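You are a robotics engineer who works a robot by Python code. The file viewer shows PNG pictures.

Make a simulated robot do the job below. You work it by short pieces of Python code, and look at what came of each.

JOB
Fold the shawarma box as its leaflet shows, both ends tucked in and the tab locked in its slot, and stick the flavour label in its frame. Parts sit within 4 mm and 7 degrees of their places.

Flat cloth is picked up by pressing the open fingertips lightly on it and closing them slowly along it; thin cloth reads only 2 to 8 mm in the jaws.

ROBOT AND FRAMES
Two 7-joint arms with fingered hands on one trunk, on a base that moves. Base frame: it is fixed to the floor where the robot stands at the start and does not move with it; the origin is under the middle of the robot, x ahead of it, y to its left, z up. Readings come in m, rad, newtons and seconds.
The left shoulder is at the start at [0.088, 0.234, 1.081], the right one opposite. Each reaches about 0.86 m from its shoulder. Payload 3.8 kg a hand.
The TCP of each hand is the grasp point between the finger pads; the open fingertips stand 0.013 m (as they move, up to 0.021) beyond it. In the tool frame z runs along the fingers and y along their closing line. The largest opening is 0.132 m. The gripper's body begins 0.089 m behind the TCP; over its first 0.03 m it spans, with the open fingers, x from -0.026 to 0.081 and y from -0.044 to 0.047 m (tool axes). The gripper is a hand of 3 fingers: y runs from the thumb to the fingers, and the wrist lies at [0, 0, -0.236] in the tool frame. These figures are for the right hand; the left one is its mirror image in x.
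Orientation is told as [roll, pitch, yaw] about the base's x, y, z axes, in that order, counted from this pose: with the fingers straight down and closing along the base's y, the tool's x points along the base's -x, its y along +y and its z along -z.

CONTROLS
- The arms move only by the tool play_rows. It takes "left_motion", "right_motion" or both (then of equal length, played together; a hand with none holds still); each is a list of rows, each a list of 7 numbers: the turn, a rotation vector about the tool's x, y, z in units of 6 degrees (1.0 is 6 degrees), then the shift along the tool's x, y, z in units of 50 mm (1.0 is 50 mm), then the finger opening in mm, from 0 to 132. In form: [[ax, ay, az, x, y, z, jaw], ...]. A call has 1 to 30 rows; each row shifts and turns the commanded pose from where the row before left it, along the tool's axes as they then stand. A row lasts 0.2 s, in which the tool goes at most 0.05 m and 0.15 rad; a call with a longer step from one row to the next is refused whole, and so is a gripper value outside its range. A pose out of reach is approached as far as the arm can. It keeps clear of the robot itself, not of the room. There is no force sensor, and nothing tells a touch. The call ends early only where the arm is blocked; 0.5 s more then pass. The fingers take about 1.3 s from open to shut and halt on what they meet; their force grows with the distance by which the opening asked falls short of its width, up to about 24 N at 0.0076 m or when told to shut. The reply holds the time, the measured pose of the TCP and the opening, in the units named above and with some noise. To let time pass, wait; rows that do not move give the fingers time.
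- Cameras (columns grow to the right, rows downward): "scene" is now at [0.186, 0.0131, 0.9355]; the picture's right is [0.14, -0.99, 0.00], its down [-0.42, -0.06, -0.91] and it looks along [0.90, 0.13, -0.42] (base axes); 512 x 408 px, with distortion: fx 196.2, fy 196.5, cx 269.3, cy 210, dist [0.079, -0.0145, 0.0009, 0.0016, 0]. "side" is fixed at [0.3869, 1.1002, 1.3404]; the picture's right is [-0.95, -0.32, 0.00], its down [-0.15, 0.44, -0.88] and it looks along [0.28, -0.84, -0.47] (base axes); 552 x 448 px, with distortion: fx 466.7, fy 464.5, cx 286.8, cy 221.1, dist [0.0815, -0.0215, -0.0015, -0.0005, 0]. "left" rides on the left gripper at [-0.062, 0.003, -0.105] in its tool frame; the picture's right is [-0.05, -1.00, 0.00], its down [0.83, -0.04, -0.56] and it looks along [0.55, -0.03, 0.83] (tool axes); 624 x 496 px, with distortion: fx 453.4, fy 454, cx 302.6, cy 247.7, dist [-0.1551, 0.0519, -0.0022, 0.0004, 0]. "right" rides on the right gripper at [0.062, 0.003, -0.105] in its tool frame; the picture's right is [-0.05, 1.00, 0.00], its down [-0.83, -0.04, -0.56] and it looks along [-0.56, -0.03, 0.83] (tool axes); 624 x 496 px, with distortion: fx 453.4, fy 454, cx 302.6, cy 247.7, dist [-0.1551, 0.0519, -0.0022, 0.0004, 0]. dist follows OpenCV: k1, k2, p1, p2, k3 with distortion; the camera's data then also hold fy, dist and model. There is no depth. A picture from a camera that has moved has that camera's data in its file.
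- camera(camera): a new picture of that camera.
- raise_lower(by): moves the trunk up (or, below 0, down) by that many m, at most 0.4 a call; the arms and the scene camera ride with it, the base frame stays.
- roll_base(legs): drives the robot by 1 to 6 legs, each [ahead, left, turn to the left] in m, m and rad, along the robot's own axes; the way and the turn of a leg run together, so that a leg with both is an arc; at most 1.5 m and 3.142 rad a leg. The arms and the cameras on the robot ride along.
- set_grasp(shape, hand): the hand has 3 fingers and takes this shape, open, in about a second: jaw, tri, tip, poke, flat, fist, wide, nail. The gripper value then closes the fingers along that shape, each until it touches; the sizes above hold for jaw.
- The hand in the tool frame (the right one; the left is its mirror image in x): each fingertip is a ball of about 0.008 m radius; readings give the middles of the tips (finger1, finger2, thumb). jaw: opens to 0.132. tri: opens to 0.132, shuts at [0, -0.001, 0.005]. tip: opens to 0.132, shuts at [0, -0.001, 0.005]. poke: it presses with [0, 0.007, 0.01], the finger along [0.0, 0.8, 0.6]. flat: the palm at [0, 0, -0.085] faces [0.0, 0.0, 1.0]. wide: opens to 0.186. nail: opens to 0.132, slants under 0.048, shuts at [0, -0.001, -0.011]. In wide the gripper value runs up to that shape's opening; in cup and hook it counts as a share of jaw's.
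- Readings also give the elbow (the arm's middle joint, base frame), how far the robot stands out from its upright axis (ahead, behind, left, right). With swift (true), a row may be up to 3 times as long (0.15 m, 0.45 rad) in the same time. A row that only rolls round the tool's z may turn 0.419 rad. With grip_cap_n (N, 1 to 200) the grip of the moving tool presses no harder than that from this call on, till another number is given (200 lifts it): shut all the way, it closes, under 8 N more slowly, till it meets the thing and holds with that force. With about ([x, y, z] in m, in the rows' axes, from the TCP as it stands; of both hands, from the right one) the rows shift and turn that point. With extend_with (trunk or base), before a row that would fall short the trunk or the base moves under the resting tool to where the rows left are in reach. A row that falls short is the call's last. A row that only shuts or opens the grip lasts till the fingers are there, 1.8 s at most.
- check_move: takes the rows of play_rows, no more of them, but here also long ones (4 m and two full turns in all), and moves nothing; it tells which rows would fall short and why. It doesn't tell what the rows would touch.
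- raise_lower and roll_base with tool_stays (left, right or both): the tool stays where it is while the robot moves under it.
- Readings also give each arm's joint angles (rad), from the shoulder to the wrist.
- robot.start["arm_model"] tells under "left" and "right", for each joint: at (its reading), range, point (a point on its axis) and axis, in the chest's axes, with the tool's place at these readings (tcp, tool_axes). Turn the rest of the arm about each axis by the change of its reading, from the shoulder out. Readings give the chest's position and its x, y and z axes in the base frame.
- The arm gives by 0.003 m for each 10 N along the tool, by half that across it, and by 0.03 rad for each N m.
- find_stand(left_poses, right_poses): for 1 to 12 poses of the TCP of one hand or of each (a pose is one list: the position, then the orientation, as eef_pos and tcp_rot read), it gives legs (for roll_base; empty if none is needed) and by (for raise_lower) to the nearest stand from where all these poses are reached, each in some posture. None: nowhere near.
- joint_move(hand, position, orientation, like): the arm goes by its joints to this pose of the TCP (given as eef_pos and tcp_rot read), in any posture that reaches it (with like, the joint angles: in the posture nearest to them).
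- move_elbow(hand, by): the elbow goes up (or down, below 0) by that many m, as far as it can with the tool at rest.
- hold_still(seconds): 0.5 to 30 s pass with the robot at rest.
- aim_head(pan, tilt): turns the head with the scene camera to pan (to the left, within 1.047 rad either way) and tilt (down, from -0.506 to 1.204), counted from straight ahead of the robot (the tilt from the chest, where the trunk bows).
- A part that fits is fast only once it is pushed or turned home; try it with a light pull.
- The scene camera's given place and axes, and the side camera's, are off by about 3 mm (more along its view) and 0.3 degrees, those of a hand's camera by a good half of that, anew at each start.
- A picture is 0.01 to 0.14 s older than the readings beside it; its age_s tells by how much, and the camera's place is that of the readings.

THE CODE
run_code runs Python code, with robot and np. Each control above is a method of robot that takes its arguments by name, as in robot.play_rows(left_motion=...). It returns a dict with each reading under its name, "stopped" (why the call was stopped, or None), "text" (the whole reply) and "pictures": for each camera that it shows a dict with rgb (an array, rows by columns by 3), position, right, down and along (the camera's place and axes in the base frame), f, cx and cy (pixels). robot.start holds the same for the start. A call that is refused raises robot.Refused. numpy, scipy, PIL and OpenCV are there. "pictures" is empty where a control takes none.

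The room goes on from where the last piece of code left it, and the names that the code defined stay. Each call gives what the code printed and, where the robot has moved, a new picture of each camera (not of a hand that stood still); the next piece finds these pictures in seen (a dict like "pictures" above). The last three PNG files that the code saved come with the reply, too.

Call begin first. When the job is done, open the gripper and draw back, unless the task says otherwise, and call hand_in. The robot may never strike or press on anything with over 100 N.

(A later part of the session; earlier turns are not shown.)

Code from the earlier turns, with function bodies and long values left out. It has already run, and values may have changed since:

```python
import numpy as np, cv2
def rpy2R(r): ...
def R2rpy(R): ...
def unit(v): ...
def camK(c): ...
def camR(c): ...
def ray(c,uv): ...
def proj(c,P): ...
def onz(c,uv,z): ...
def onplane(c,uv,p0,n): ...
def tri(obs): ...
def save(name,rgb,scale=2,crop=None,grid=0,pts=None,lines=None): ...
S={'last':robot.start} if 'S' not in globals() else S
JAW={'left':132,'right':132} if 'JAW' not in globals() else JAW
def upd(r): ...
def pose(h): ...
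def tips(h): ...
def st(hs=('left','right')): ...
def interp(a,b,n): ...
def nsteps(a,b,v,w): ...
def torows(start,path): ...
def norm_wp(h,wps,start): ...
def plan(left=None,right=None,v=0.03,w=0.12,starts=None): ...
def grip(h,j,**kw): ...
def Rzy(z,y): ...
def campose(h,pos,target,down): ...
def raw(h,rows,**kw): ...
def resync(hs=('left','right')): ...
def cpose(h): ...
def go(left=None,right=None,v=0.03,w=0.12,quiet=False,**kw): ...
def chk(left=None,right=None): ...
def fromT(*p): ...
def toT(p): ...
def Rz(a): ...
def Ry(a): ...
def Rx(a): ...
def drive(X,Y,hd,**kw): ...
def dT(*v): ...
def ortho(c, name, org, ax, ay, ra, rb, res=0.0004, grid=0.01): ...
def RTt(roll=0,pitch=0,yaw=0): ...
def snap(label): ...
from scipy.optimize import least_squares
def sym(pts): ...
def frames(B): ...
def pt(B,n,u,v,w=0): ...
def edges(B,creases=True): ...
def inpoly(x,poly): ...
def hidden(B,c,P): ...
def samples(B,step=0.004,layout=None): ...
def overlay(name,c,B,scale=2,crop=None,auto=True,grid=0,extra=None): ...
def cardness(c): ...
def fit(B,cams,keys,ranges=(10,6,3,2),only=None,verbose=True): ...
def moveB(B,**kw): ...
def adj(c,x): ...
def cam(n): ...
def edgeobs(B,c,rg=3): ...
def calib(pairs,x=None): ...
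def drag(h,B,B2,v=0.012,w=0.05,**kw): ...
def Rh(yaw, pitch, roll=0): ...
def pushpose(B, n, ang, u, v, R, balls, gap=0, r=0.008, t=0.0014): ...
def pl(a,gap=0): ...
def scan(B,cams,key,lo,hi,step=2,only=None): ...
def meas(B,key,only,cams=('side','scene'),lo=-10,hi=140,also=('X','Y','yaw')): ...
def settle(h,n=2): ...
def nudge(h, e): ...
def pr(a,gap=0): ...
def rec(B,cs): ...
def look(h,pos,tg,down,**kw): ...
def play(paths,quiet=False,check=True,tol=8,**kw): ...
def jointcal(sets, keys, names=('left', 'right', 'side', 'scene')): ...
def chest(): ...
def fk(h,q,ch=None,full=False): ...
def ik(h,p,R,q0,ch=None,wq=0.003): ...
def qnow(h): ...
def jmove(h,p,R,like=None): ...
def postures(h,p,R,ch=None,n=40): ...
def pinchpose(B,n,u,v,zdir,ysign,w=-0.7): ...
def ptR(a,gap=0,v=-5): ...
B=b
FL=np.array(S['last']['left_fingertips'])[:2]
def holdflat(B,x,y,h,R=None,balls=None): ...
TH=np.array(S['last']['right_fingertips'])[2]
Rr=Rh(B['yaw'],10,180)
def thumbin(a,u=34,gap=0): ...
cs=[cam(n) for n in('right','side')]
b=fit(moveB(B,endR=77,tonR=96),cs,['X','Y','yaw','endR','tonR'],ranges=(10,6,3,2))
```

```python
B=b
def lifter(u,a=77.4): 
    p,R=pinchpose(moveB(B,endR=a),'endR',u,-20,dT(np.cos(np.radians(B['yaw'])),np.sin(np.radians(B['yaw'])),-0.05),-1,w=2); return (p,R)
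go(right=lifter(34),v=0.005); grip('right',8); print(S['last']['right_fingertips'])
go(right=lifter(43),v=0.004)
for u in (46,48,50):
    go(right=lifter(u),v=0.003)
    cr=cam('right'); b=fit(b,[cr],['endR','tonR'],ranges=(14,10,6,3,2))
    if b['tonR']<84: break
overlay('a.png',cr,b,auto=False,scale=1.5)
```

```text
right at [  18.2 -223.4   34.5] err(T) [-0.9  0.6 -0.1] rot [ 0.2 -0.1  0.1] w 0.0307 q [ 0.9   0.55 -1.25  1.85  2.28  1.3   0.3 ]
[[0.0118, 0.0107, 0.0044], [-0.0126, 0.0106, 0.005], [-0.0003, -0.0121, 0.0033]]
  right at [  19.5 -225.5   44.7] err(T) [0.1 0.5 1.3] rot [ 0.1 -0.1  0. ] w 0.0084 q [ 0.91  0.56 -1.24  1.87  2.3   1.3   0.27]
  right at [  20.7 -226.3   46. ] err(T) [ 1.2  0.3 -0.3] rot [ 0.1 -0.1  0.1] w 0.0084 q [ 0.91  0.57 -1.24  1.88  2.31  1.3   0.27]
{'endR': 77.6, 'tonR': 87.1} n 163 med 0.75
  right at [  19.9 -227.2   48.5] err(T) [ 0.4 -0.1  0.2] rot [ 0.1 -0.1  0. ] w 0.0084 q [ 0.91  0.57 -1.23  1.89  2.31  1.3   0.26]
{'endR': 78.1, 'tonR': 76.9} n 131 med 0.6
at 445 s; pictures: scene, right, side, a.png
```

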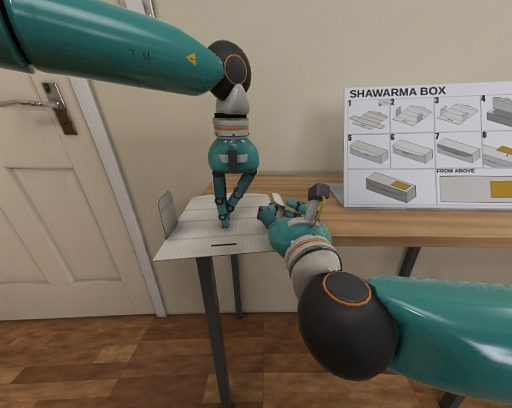

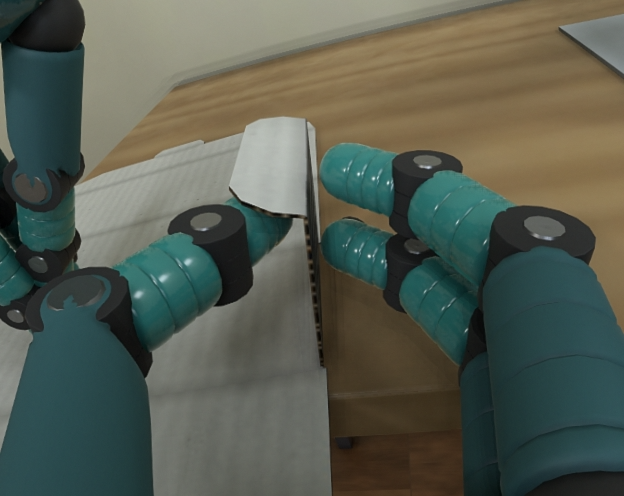

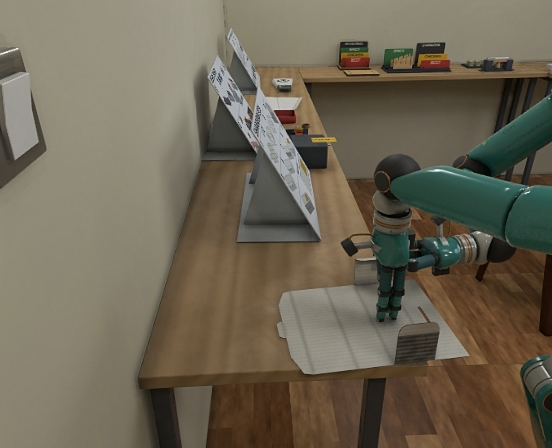

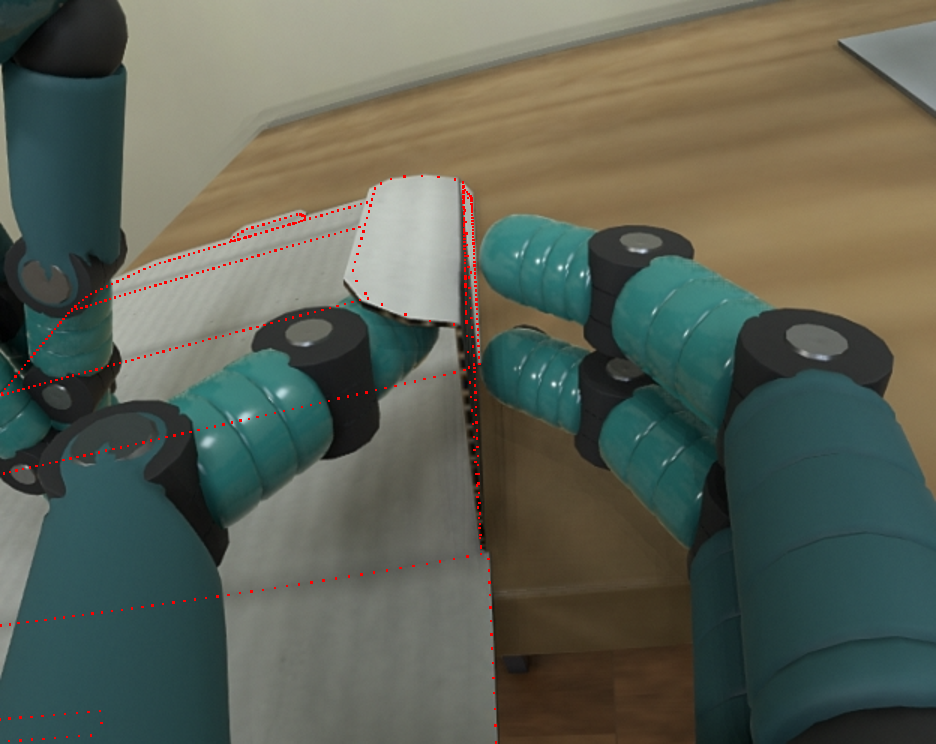

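```python
def fitend(b,c,s,a0=None,t0=None):
    b=dict(b)
    if a0: b['end'+s]=a0
    if t0: b['ton'+s]=t0
    return fit(b,c,['X','Y','end'+s,'ton'+s],ranges=(12,8,5,3,2),only=['end'+s,'ton'+s])
for t0 in (80,90,97): b2=fitend(B,[cr],'R',77,t0)
overlay('a.png',cr,b2,auto=False,scale=4,crop=(190,100,400,330))
```

```text
{'X': 27.7, 'Y': -112.0, 'endR': 78.9, 'tonR': 74.6} n 44 med 0.39
{'X': 27.8, 'Y': -111.9, 'endR': 78.8, 'tonR': 74.7} n 41 med 0.58
{'X': 29.9, 'Y': -110.2, 'endR': 77.1, 'tonR': 78.3} n 44 med 0.67
at 445 s; pictures: a.png
```

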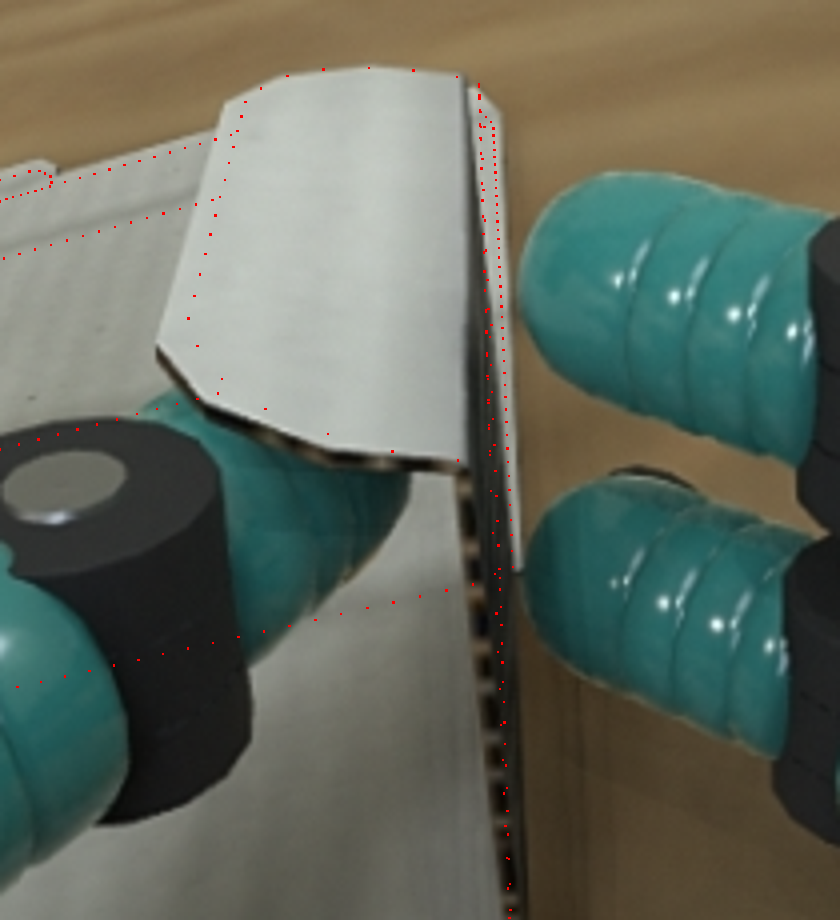

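```python
def fitpts(B,obs,keys,prior=0.05):
    x0=np.array([B.get(k,0.) for k in keys],float)
    def f(x):
        b=moveB(B,**dict(zip(keys,x))); return np.concatenate([proj(c,pt(b,*q))[0]-np.array(uv) for c,q,uv in obs]+[prior*(x-x0)])
    s=least_squares(f,x0); b=moveB(B,**{k:float(v) for k,v in zip(keys,s.x)}); print({k:round(b[k],1) for k in keys},np.round(s.fun[:-len(keys)],1)); return b
Z=lambda x,y:(190+x/4-0.5,100+y/4-0.5)
obs=[(cr,('tonR',0,-32.5,-0.7),Z(462,461)),(cr,('tonR',8,-32.5,-0.7),Z(331,449)),(cr,('tonR',16,-28.5,-0.7),Z(207,401)),(cr,('tonR',20,-21,-0.7),Z(158,343)),(cr,('tonR',20,21,-0.7),Z(225,103)),(cr,('tonR',0,32.5,-0.7),Z(463,75)),(cr,('endR',0,-33,0),(322,366))]
b2=fitpts(B,obs,['X','Y','Z','endR','tonR','yaw'])
```

```text
{'X': 30.2, 'Y': -111.3, 'Z': 0.4, 'endR': 80.1, 'tonR': 78.7, 'yaw': 7.0} [-0.  -0.4 -0.1 -0.2 -0.2  0.7  0.2 -0.6  0.5  0.1 -0.4  0.2  0.   0.3]
at 445 s; pictures: none, as the robot has not moved
```

```python
robot.hold_still(seconds=3)
go(right=lifter(34),v=0.004); grip('right',60)
cr=cam('right'); b=fit(moveB(B,tonR=87),[cr,cam('side')],['X','Y','yaw','endR','tonR'],ranges=(10,6,3,2)); overlay('a.png',cr,b,auto=False,scale=1.5)
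FG=np.array(S['last']['right_fingertips'])[:2]; print(S['last']['right_fingertips'])
```

```text
right at [  19.3 -225.7   35.1] err(T) [ 0.2 -1.6  0.5] rot [ 0.1 -0.1  0.1] w 0.0093 q [ 0.9   0.56 -1.25  1.85  2.29  1.3   0.3 ]
{'X': 29.0, 'Y': -111.7, 'yaw': 7.2, 'endR': 79.7, 'tonR': 84.1} n 667 med 0.32
[[0.0118, 0.0384, 0.0051], [-0.0119, 0.0386, 0.005], [-0.0005, -0.0386, 0.004]]
at 451 s; pictures: scene, right, side, a.png
```

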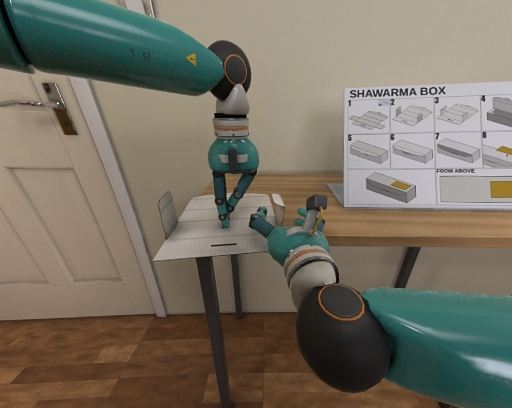

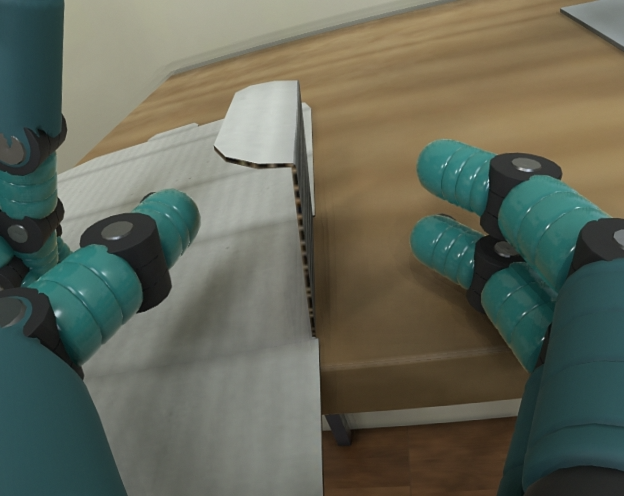

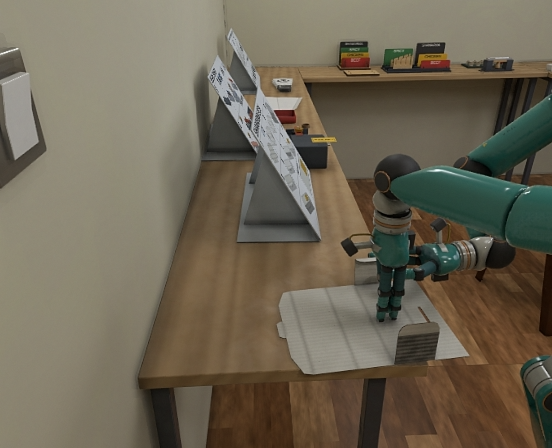

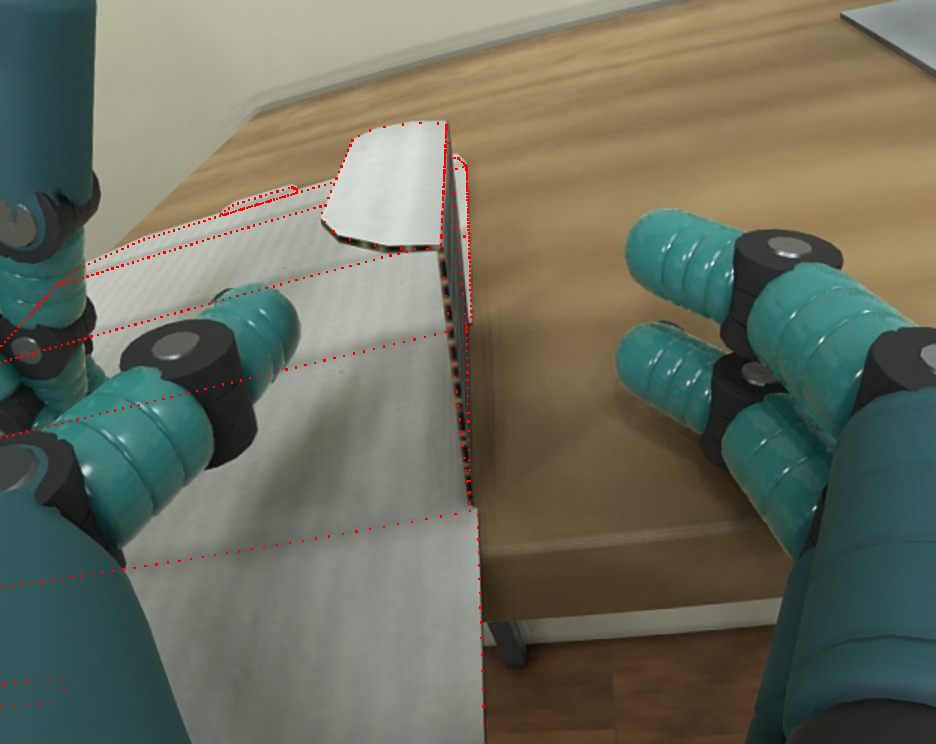

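```python
B=b; grip('right',30); FG=np.array(S['last']['right_fingertips'])[:2]
def pr2(a,gap=0): return pushpose(B,'endR',a,31,-12,Rh(B['yaw'],10,180),FG,gap,r=0.008,t=0.0007)
go(right=[pr2(80,5)],v=0.005); go(right=[pr2(a) for a in (85,95,105,109)],v=0.004)
cr=cam('right'); b=fit(moveB(B,endR=109),[cr],['X','Y','yaw','endR','tonR'],ranges=(14,10,6,3,2)); overlay('a.png',cr,b,auto=False,scale=1.5)
```

```text
right at [  25.9 -216.5   27.5] err(T) [ 0.9  1.2 -1.3] rot [ 0.1 -0.1  0.1] w 0.0306 q [ 0.98  0.55 -1.26  1.87  2.49  1.34  0.02]
  right at [  22.2 -198.6   34. ] err(T) [-0.1 -1.4 -0.3] rot [ 0.2 -0.   0.1] w 0.0305 q [ 1.    0.5  -1.27  1.86  2.5   1.38  0.  ]
{'X': 32.5, 'Y': -111.4, 'yaw': 7.0, 'endR': 102.0, 'tonR': 85.6} n 196 med 0.27
at 456 s; pictures: scene, right, side, a.png
```

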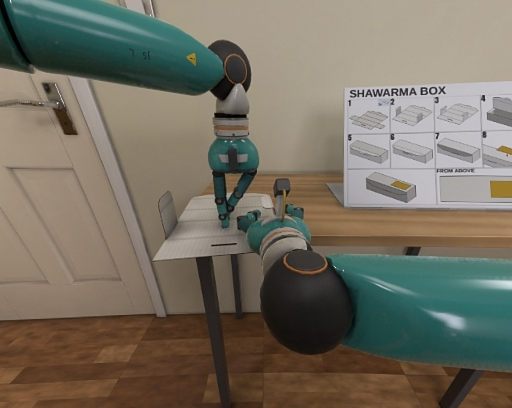

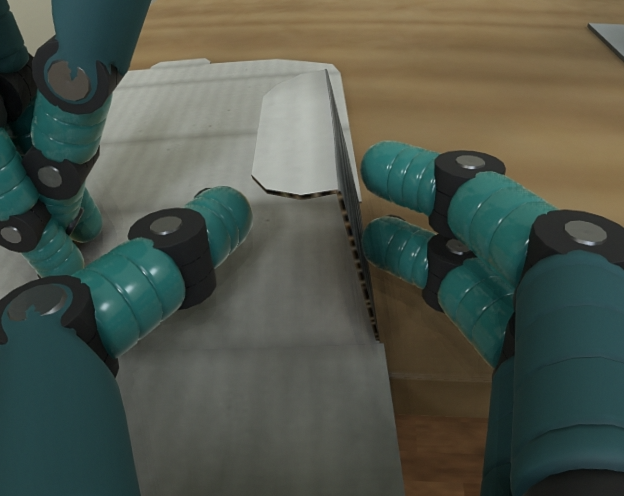

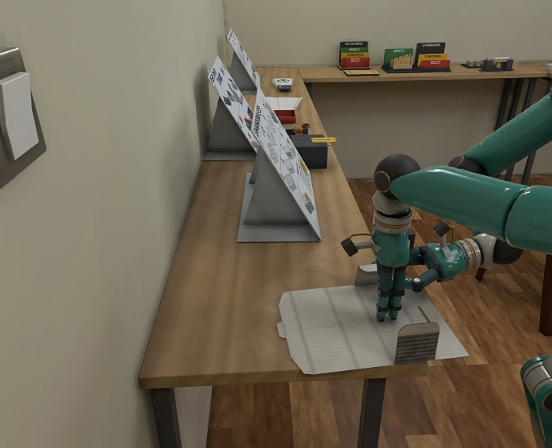

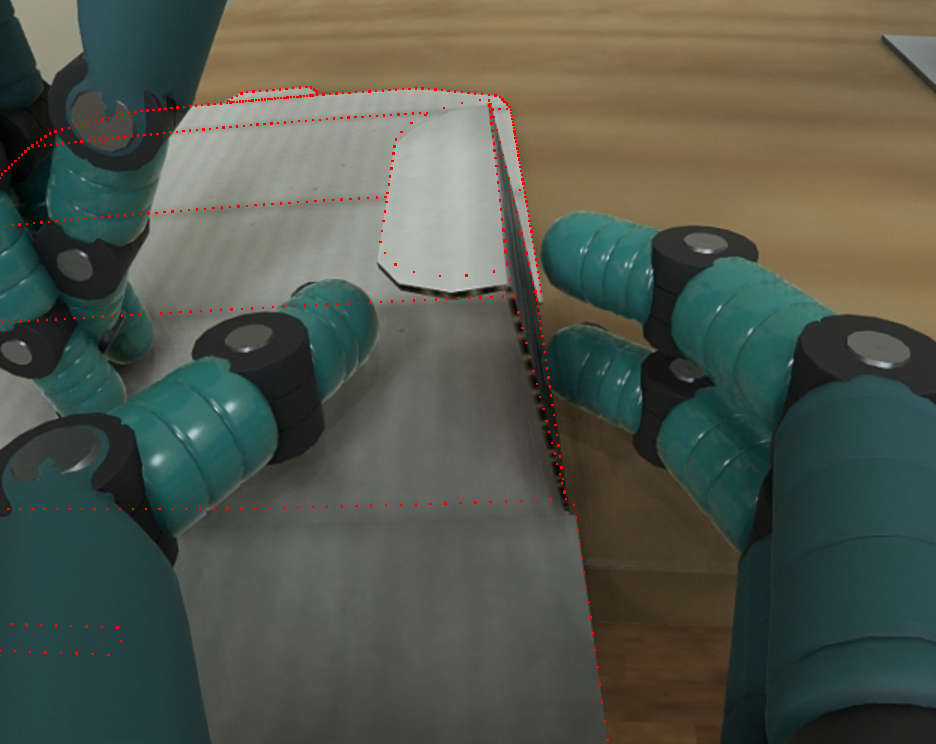

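```python
go(right=[pr2(117)],v=0.004)
cs=[cam('right'),cam('side')]; b=fit(moveB(B,endR=110),cs,['X','Y','yaw','endR','tonR'],ranges=(14,10,6,3,2)); overlay('a.png',cs[0],b,auto=False,scale=1.5)
robot.hold_still(seconds=15 if b['endR']<113 else 3)
go(right=[pr2(100),pr2(90,8)],v=0.005)
cs=[cam('right'),cam('side'),cam('left')]; b=fit(moveB(B,endR=89),cs,['X','Y','yaw','endR','tonR'],ranges=(14,10,6,3,2)); overlay('b.png',cs[0],b,auto=False,scale=1.5)
```

```text
right at [  22.4 -196.2   36.5] err(T) [ 0.4 -2.2  1.6] rot [ 0.2 -0.   0. ] w 0.0306 q [ 1.    0.5  -1.27  1.86  2.5   1.38 -0.  ]
{'X': 29.0, 'Y': -112.0, 'yaw': 7.1, 'endR': 107.5, 'tonR': 83.5} n 568 med 0.36
  right at [  24.6 -214.3   32.1] err(T) [ 0.2 -0.8 -0.1] rot [ 0.2 -0.  -0. ] w 0.0293 q [ 0.98  0.55 -1.26  1.88  2.5   1.36  0.01]
{'X': 29.2, 'Y': -111.0, 'yaw': 7.2, 'endR': 88.2, 'tonR': 87.4} n 670 med 0.36
at 473 s; pictures: scene, right, side, a.png, b.png
```

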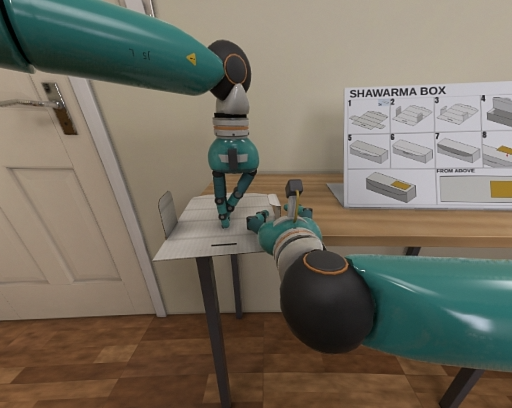

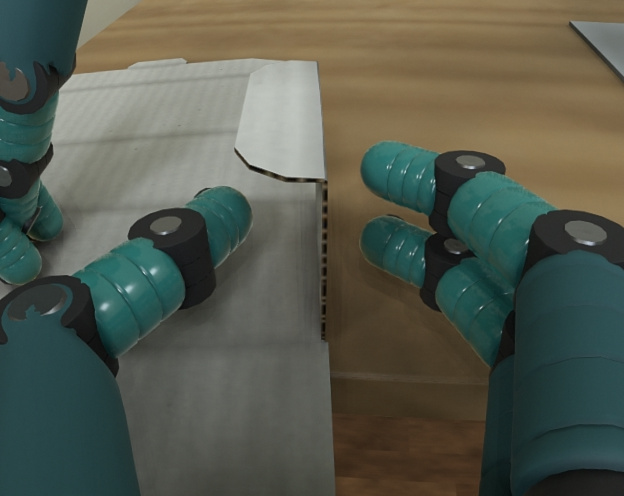

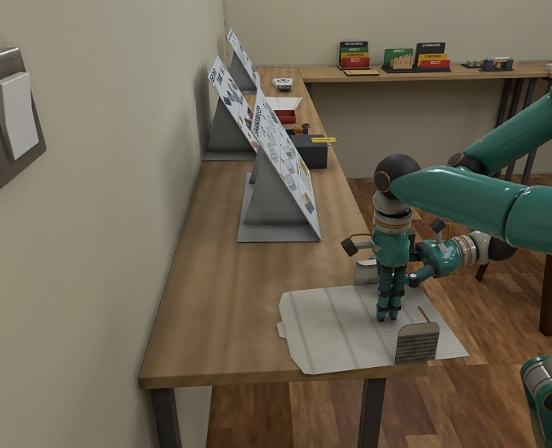

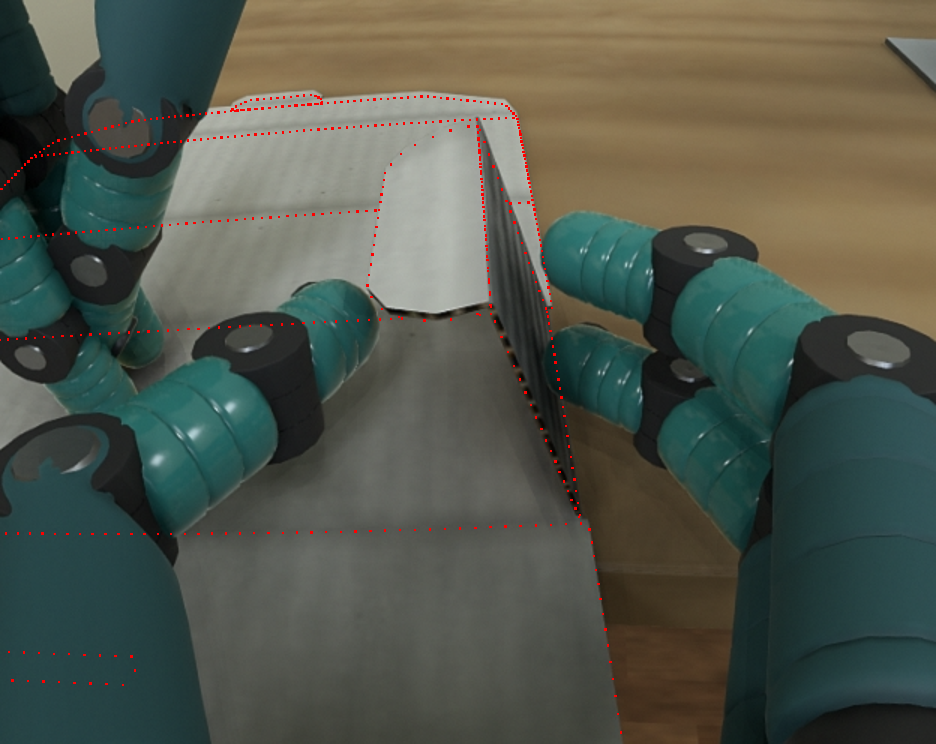

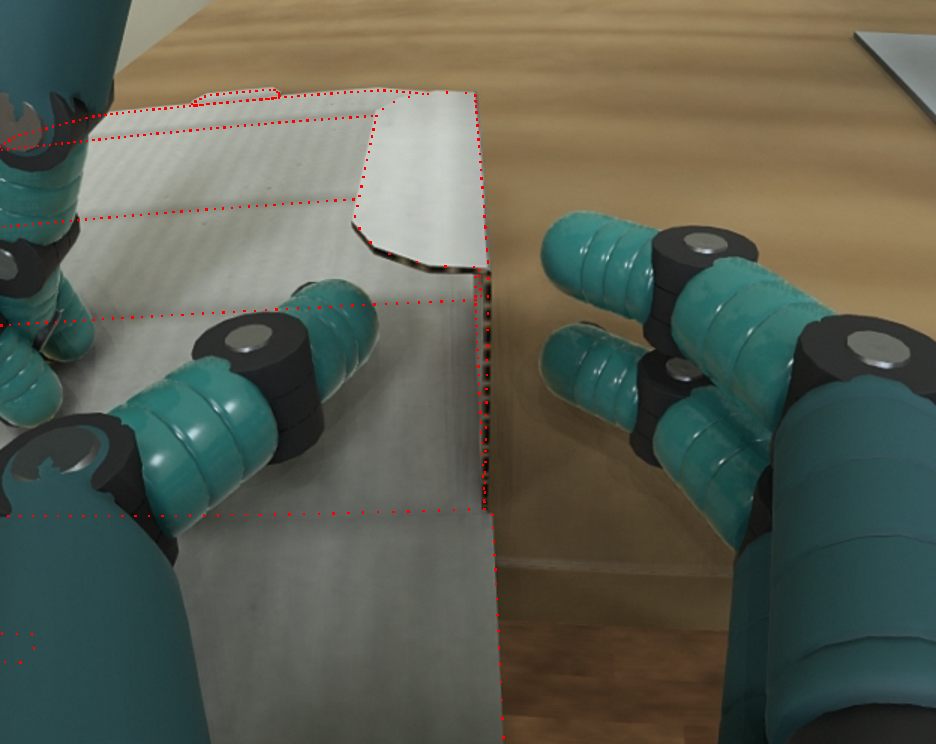

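```python
B=moveB(b,tonR=86)
p,R=cpose('right'); go(right=[(p-0.07*R[:,2],),(p-0.09*R[:,2]+dT(0,-0.08,0.03),)],v=0.015)
p,R=cpose('left'); go(left=[(p+[0,0,0.09],)],v=0.02)
upd(robot.set_grasp(shape='jaw',hand='left')); grip('left',132)
go(left=[(pt(B,'base',20,8,110),RTt(yaw=B['yaw'])),(pt(B,'base',20,8,20),)],v=0.02)
go(left=[(pt(B,'base',20,8,10),)],v=0.004)
B2=moveB(B,X=45,Y=-118,yaw=0); drag('left',B,B2,v=0.006,w=0.03)
p,R=cpose('left'); go(left=[(p+[0,0,0.12],)],v=0.02)
cs=[cam('side'),cam('left'),cam('scene')];B=fit(B2,cs,['X','Y','yaw','endR','endL']); overlay('a.png',cs[1],B)
```

```text
right at [ -62.5 -305.5   77.9] err(T) [ 1.1 -1.   0.1] rot [ 0.2 -0.  -0. ] w 0.0293 q [ 0.84  0.86 -1.29  2.36  2.43  1.5  -0.04]
  left at [  39.7 -134.6  113.9] err(T) [-0.6  0.9  0.2] rot [-0.  -0.1 -0.3] w 0.0 q [ 1.76  0.67 -1.19  1.33 -1.62  1.62 -0.42]
  left at [  44.9 -101.    23.7] err(T) [-3.1 -0.4  2.9] rot [-0.  -0.1 -0.3] w 0.131 q [ 1.61  0.69 -1.24  1.31 -1.71  1.48 -0.49]
  left at [  46.3 -101.4   12.6] err(T) [-1.8 -0.8  1.8] rot [ 0.1 -0.1 -0.3] w 0.131 q [ 1.6   0.68 -1.25  1.3  -1.72  1.46 -0.5 ]
  left at [  63.9 -110.5   12.9] err(T) [-1.1 -0.5  2.1] rot [0.1 0.  0.2] w 0.1303 q [ 1.62  0.61 -1.25  1.17 -1.71  1.46 -0.68]
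  left at [  64.5 -108.6  134.3] err(T) [-0.5  1.4  3.5] rot [ 0.  -0.1  0.1] w 0.1302 q [ 1.79  0.69 -1.18  1.23 -1.6   1.65 -0.65]
{'X': 42.3, 'Y': -115.6, 'yaw': 1.7, 'endR': 88.2, 'endL': 91.4} n 1145 med 0.27
at 484 s; pictures: scene, right, left, side, a.png
```

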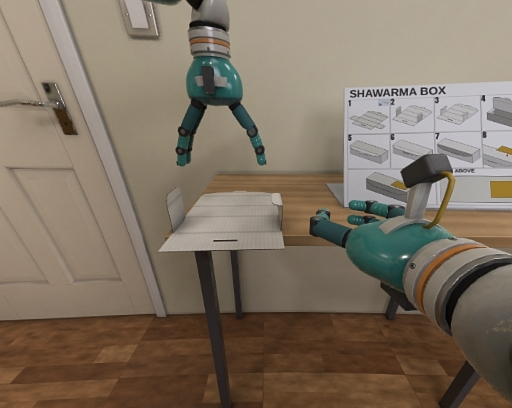

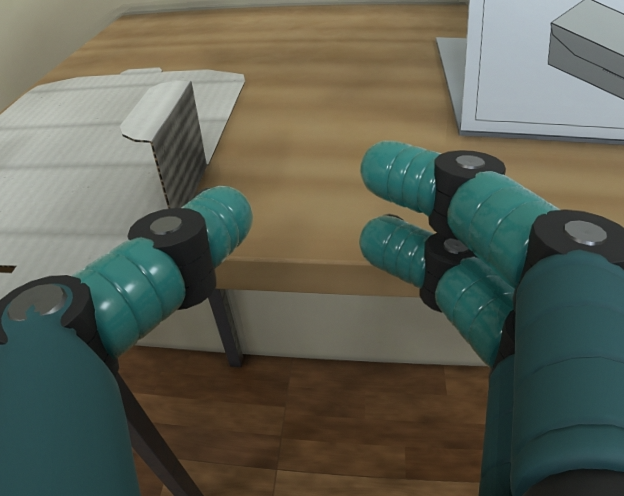

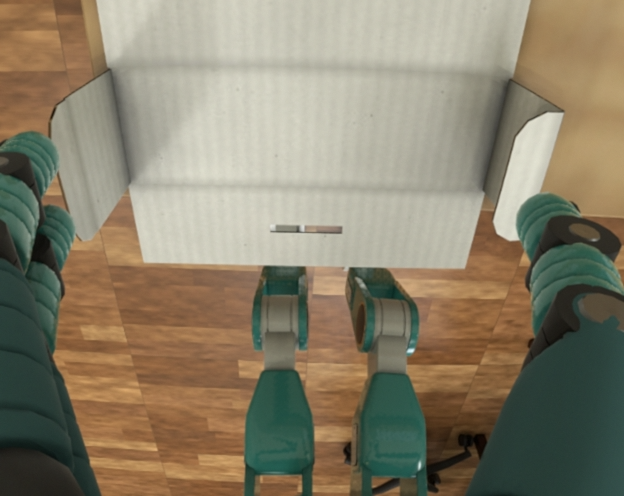

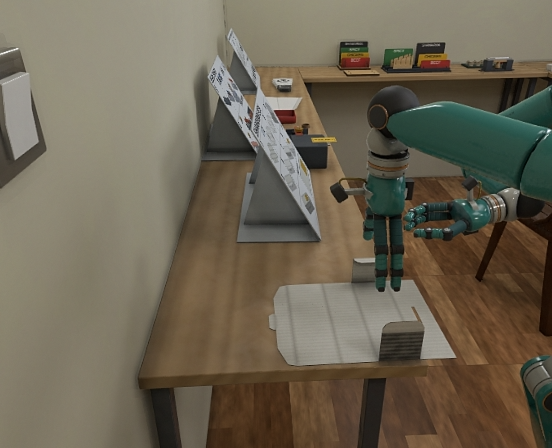

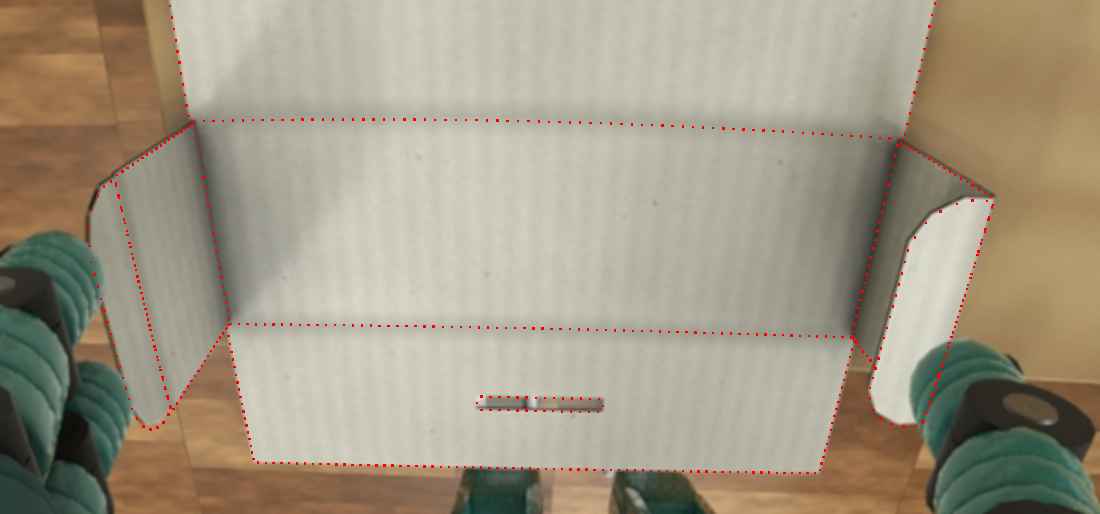

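```python
r=upd(robot.roll_base(legs=[[-0.19,0,0],[0,0.19,0]])); resync(); x,y,h=r['robot x, y, heading']; print(toT([x,y,0]))
go(left=(fromT(-0.2,0.28,0.15),RTt()))
upd(robot.set_grasp(shape='flat',hand='right'));JAW['right']=0
jmove('right',fromT(-0.22,-0.24,0.17),RTt(yaw=180),like=[1.63,1.16,-1.05,1.86,-1.5,1.68,-0.6])
grip('left',36)
jmove('left',fromT(-0.235,-0.01,0.06),Rh(0,10,0),like=[0.9,0.46,-1.3,2.0,2.4,1.6,0.0])
drive(-0.52,-0.02,0); resync(); st(); print(S['last']['right_fingertips'])
cs=[cam(n) for n in('left','side','scene')]
B=fit(B,cs,['X','Y','yaw','endR','endL']); overlay('a.png',cs[0],B,auto=False,scale=1.5,extra=tips('left'))
```

```text
[-0.7101 -0.0033 -0.8   ]
  left at [-201.4  277.7  151.3] err(T) [-1.4 -2.3  1.3] rot [-0.1 -0.1  0.1] w 0.1302 q [ 1.58  1.28 -1.07  1.72 -1.5   1.64 -0.77]
 jm right [-219.2327 -241.6758  169.9   ] err [ 1.3213 -1.2849 -0.1   ] 0.3 [ 1.593  1.222 -0.99   1.812 -1.489  1.714 -0.6  ]
 jm left [-236.0979  -11.3922   59.4   ] err [-0.5202 -1.695  -0.6   ] 0.3 [ 0.885  0.361 -1.253  1.998  2.363  1.641 -0.178]
base T [-0.523  -0.0219] -0.3443362572380363
left [0.317, 0.4712, 0.8598] [ -0.5 -79.9  21.2] w 0.0367 jaw q [0.885, 0.361, -1.253, 1.998, 2.363, 1.641, -0.18] elb [-0.0113, 0.6628, 0.8712]
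right [0.4121, 0.2601, 0.97] [  -0.1   -0.1 -159.6] w 0.0 flat q [1.593, 1.22, -0.99, 1.81, -1.489, 1.716, -0.6] elb [0.3104, -0.0198, 1.1599]
t 506.8 base [-0.1287, 0.3094, 0.364] chest [-0.1113, 0.3132, 1.1365] trunk [-0.433, 0.049]
[[0.0116, 0.0232, 0.0161], [-0.0122, 0.024, 0.0161], [-0.0002, 0.0217, 0.0017]]
{'X': 42.8, 'Y': -116.7, 'yaw': 1.8, 'endR': 88.5, 'endL': 91.2} n 1201 med 0.35
at 507 s; pictures: scene, right, left, side, a.png
```

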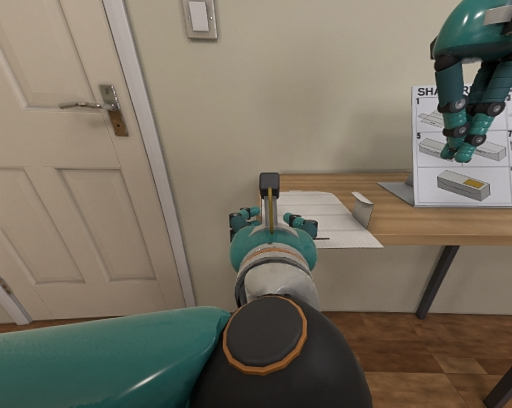

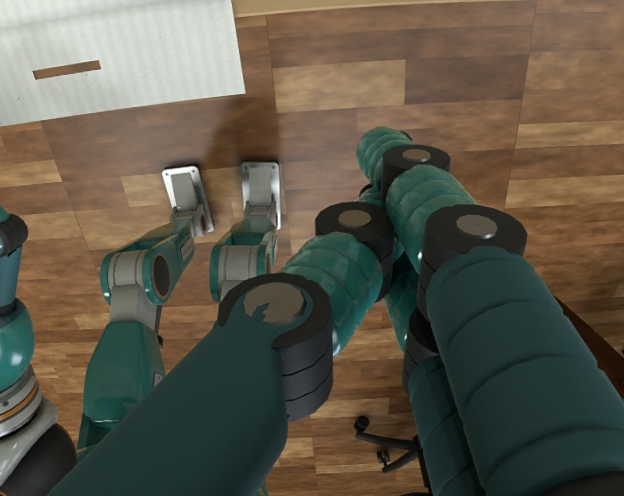

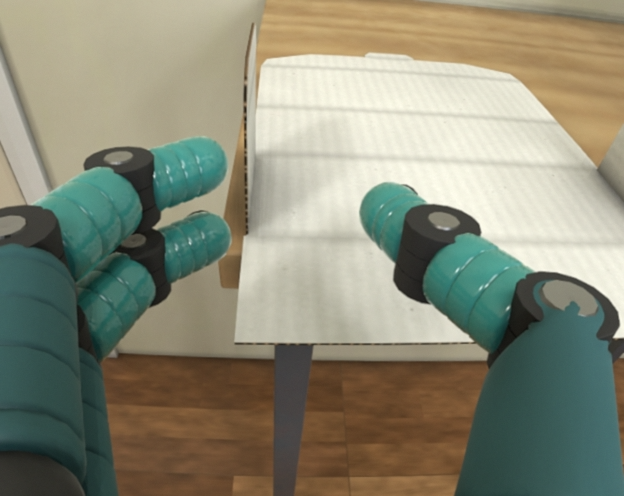

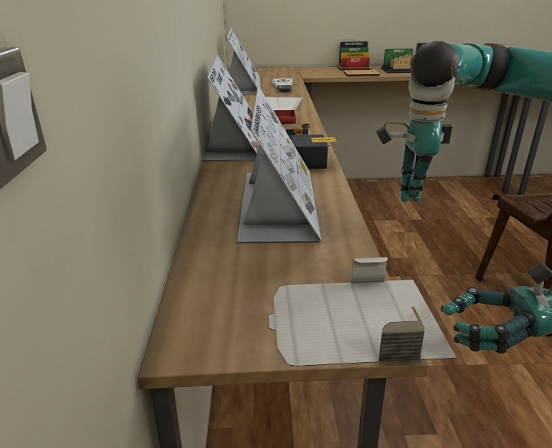

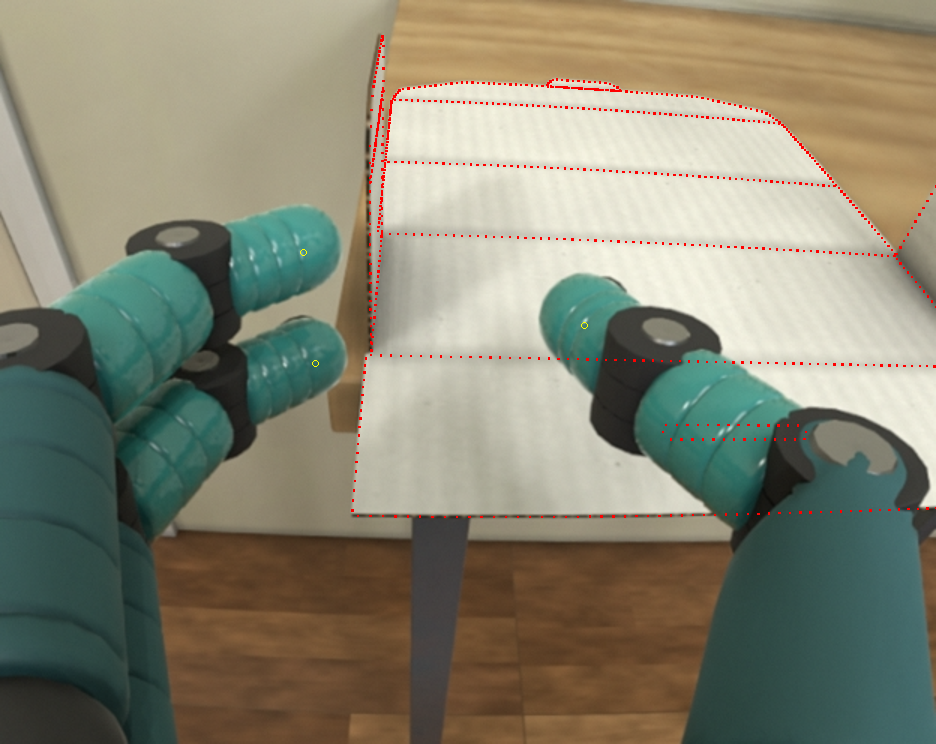

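```python
ya=np.radians(B['yaw'])
pL=pinchpose(B,'endL',29,1,dT(np.cos(0.17)*np.cos(ya),np.cos(0.17)*np.sin(ya),-np.sin(0.17)),-1,w=-1.5)
go(left=[(pL[0]-0.06*pL[1][:,2],pL[1]),pL],v=0.012)
grip('left',0,grip_cap_n=12); robot.hold_still(seconds=0.5)
cs=[cam(n) for n in('left','side')]; B=fit(B,cs,['X','Y','yaw','endL'],ranges=(14,10,6,3,2)); print(toT(tips('left'))*1000)
FR=np.array(S['last']['right_fingertips'])[:2]
def ptL(a,gap=0,v=1): return pushpose(B,'tonL',a,12,v,RTt(yaw=180+B['yaw']),FR,gap,r=0.0075,t=0.0007)
w0=ptL(0,8)
go(right=[(fromT(0.02,-0.10,0.16),w0[1]),(w0[0]+[0,0,0.05],)]); go(right=w0,v=0.012)
print(toT(tips('right'))*1000); overlay('a.png',cam('left'),B,auto=False,scale=1.5,extra=tips('right'))
```

```text
left at [32.9 -9.7 29.5] err(T) [-1.7  0.9 -1. ] rot [ 0.1 -0.   0. ] w 0.0367 q [ 0.94  0.39 -1.16  1.75  2.44  1.44 -0.08]
{'X': 36.6, 'Y': -113.9, 'yaw': -0.4, 'endL': 90.7} n 628 med 0.31
[[ 39.703   -2.4214  40.8034]
 [ 35.2342  -1.6065  17.3322]
 [ 37.3464 -16.7278  29.075 ]]
  right at [ 37.2  30.6 137.9] err(T) [ 0.4 -0.4  2.3] rot [-0.  -0.1 -0.2] w 0.0 q [ 1.89  0.32 -1.16  0.98 -1.66  1.67 -0.53]
  right at [37.3 32.6 85.4] err(T) [ 0.5  1.6 -0.2] rot [-0.  -0.1 -0.2] w 0.0 q [ 1.82  0.3  -1.2   0.96 -1.7   1.59 -0.54]
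[[48.732   9.3031 69.3232]
 [24.9255  8.7273 69.2756]
 [36.9178 10.9145 83.6996]]
at 515 s; pictures: scene, right, left, side, a.png
```

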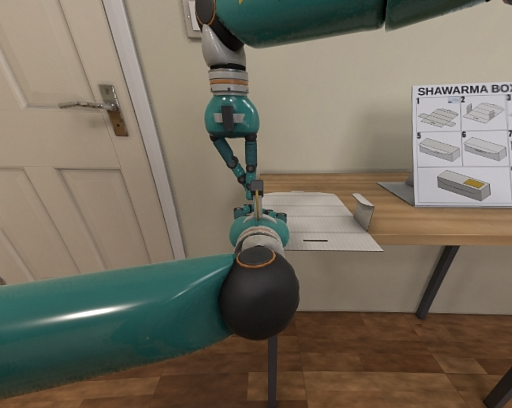

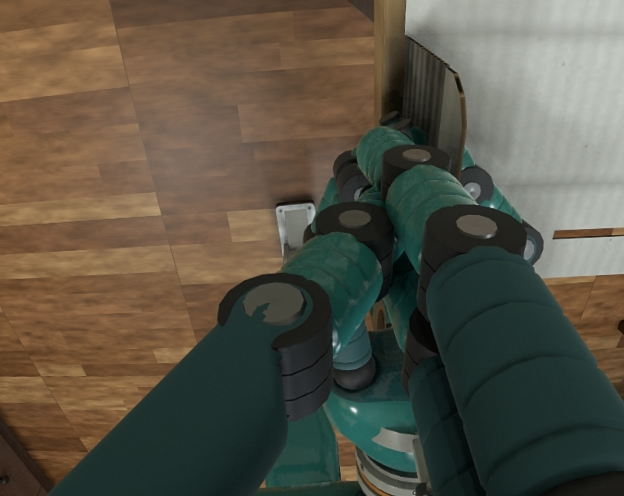

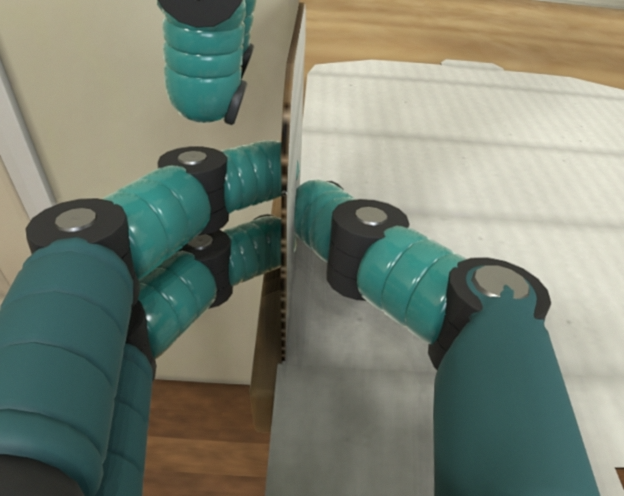

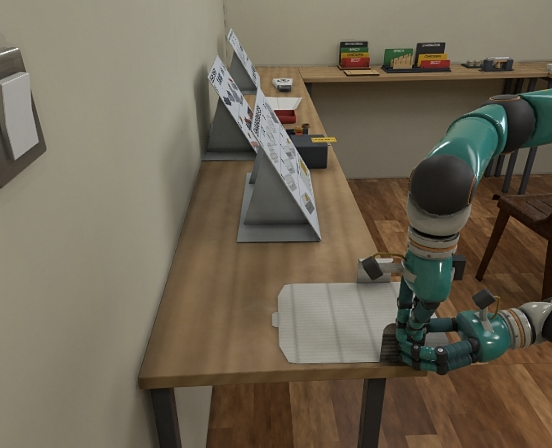

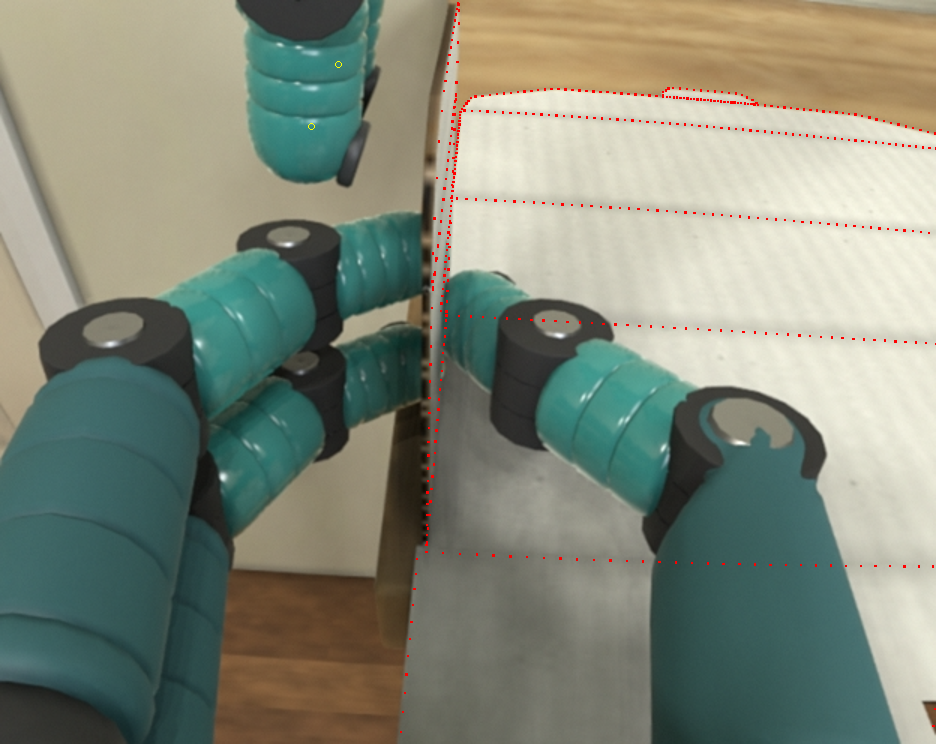

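```python
go(right=[ptL(0,1)]+[ptL(a) for a in range(10,71,10)],v=0.003)
cs=[cam(n) for n in('left','side','right')]
b=fit(moveB(B,Y=B['Y']+3,endL=97,tonL=45),cs,['X','Y','yaw','endL','tonL'],ranges=(14,10,6,3,2)); overlay('a.png',cs[0],b,auto=False,scale=1.5,extra=tips('right'))
```

```text
right at [36.7  8.  85.2] err(T) [ 0.  2. -0.] rot [ 0.1 -0.2 -0.2] w 0.0 q [ 1.79  0.38 -1.2   1.06 -1.7   1.59 -0.52]
{'X': 41.5, 'Y': -108.7, 'yaw': 1.4, 'endL': 101.3, 'tonL': 22.5} n 549 med 0.46
at 518 s; pictures: scene, right, side, a.png
```

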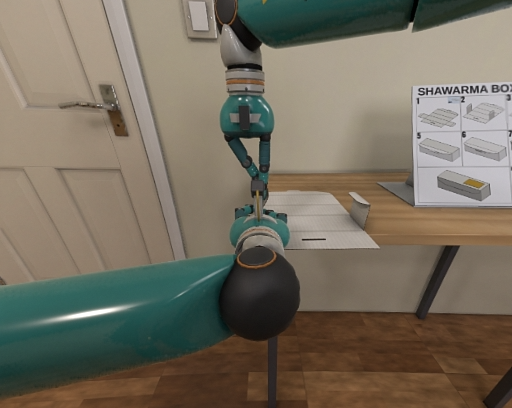

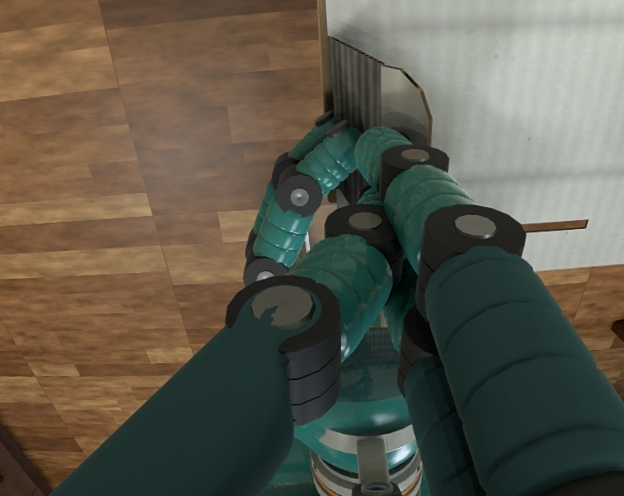

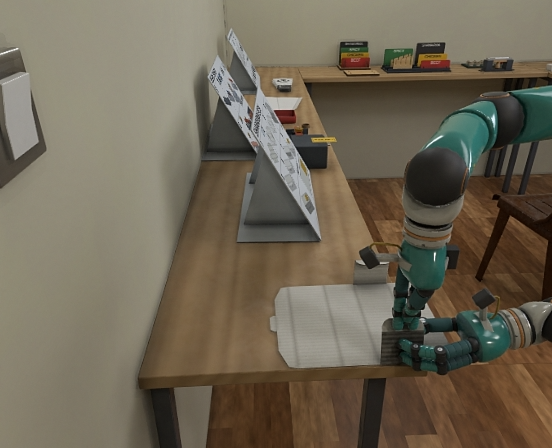

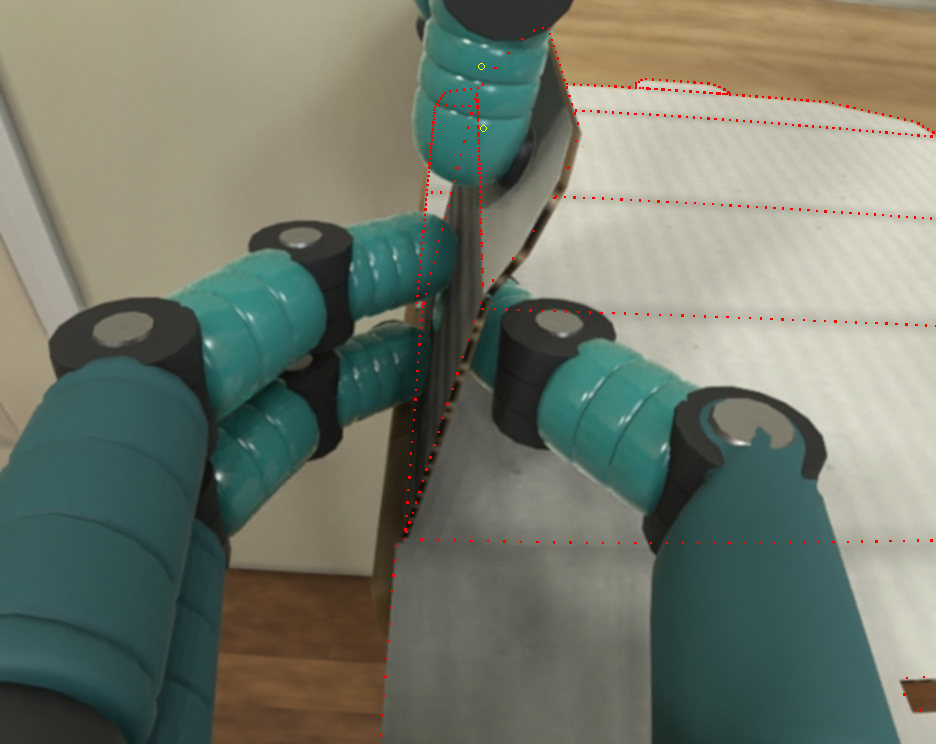

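```python
B=b
def ptL(a,gap=0,v=2,u=13): return pushpose(B,'tonL',a,u,v,RTt(yaw=180),FR,gap,r=0.0075,t=0.0007)
print(toT(cpose('right')[0]),[toT(ptL(a)[0]) for a in (30,45,60,90)])
go(right=[ptL(a) for a in (35,45,55,65,75,85,92)],v=0.003)
cs=[cam(n) for n in('left','side','right')]
b=fit(moveB(B,tonL=80),cs,['X','Y','yaw','endL','tonL'],ranges=(14,10,6,3,2)); overlay('a.png',cs[0],b,auto=False,scale=1.5,extra=tips('right'))
```

```text
[0.0366 0.006  0.0852] [array([0.0375, 0.0068, 0.0875]), array([0.0376, 0.0029, 0.0864]), array([ 0.0377, -0.0005,  0.0843]), array([ 0.0378, -0.0052,  0.0778])]
  right at [39.5 -4.5 76.8] err(T) [ 1.7  0.9 -0.5] rot [ 0.  -0.3  0.1] w 0.0 q [ 1.77  0.41 -1.2   1.09 -1.7   1.58 -0.54]
{'X': 41.2, 'Y': -112.4, 'yaw': 1.2, 'endL': 94.1, 'tonL': 96.1} n 574 med 0.44
at 520 s; pictures: scene, right, side, a.png
```

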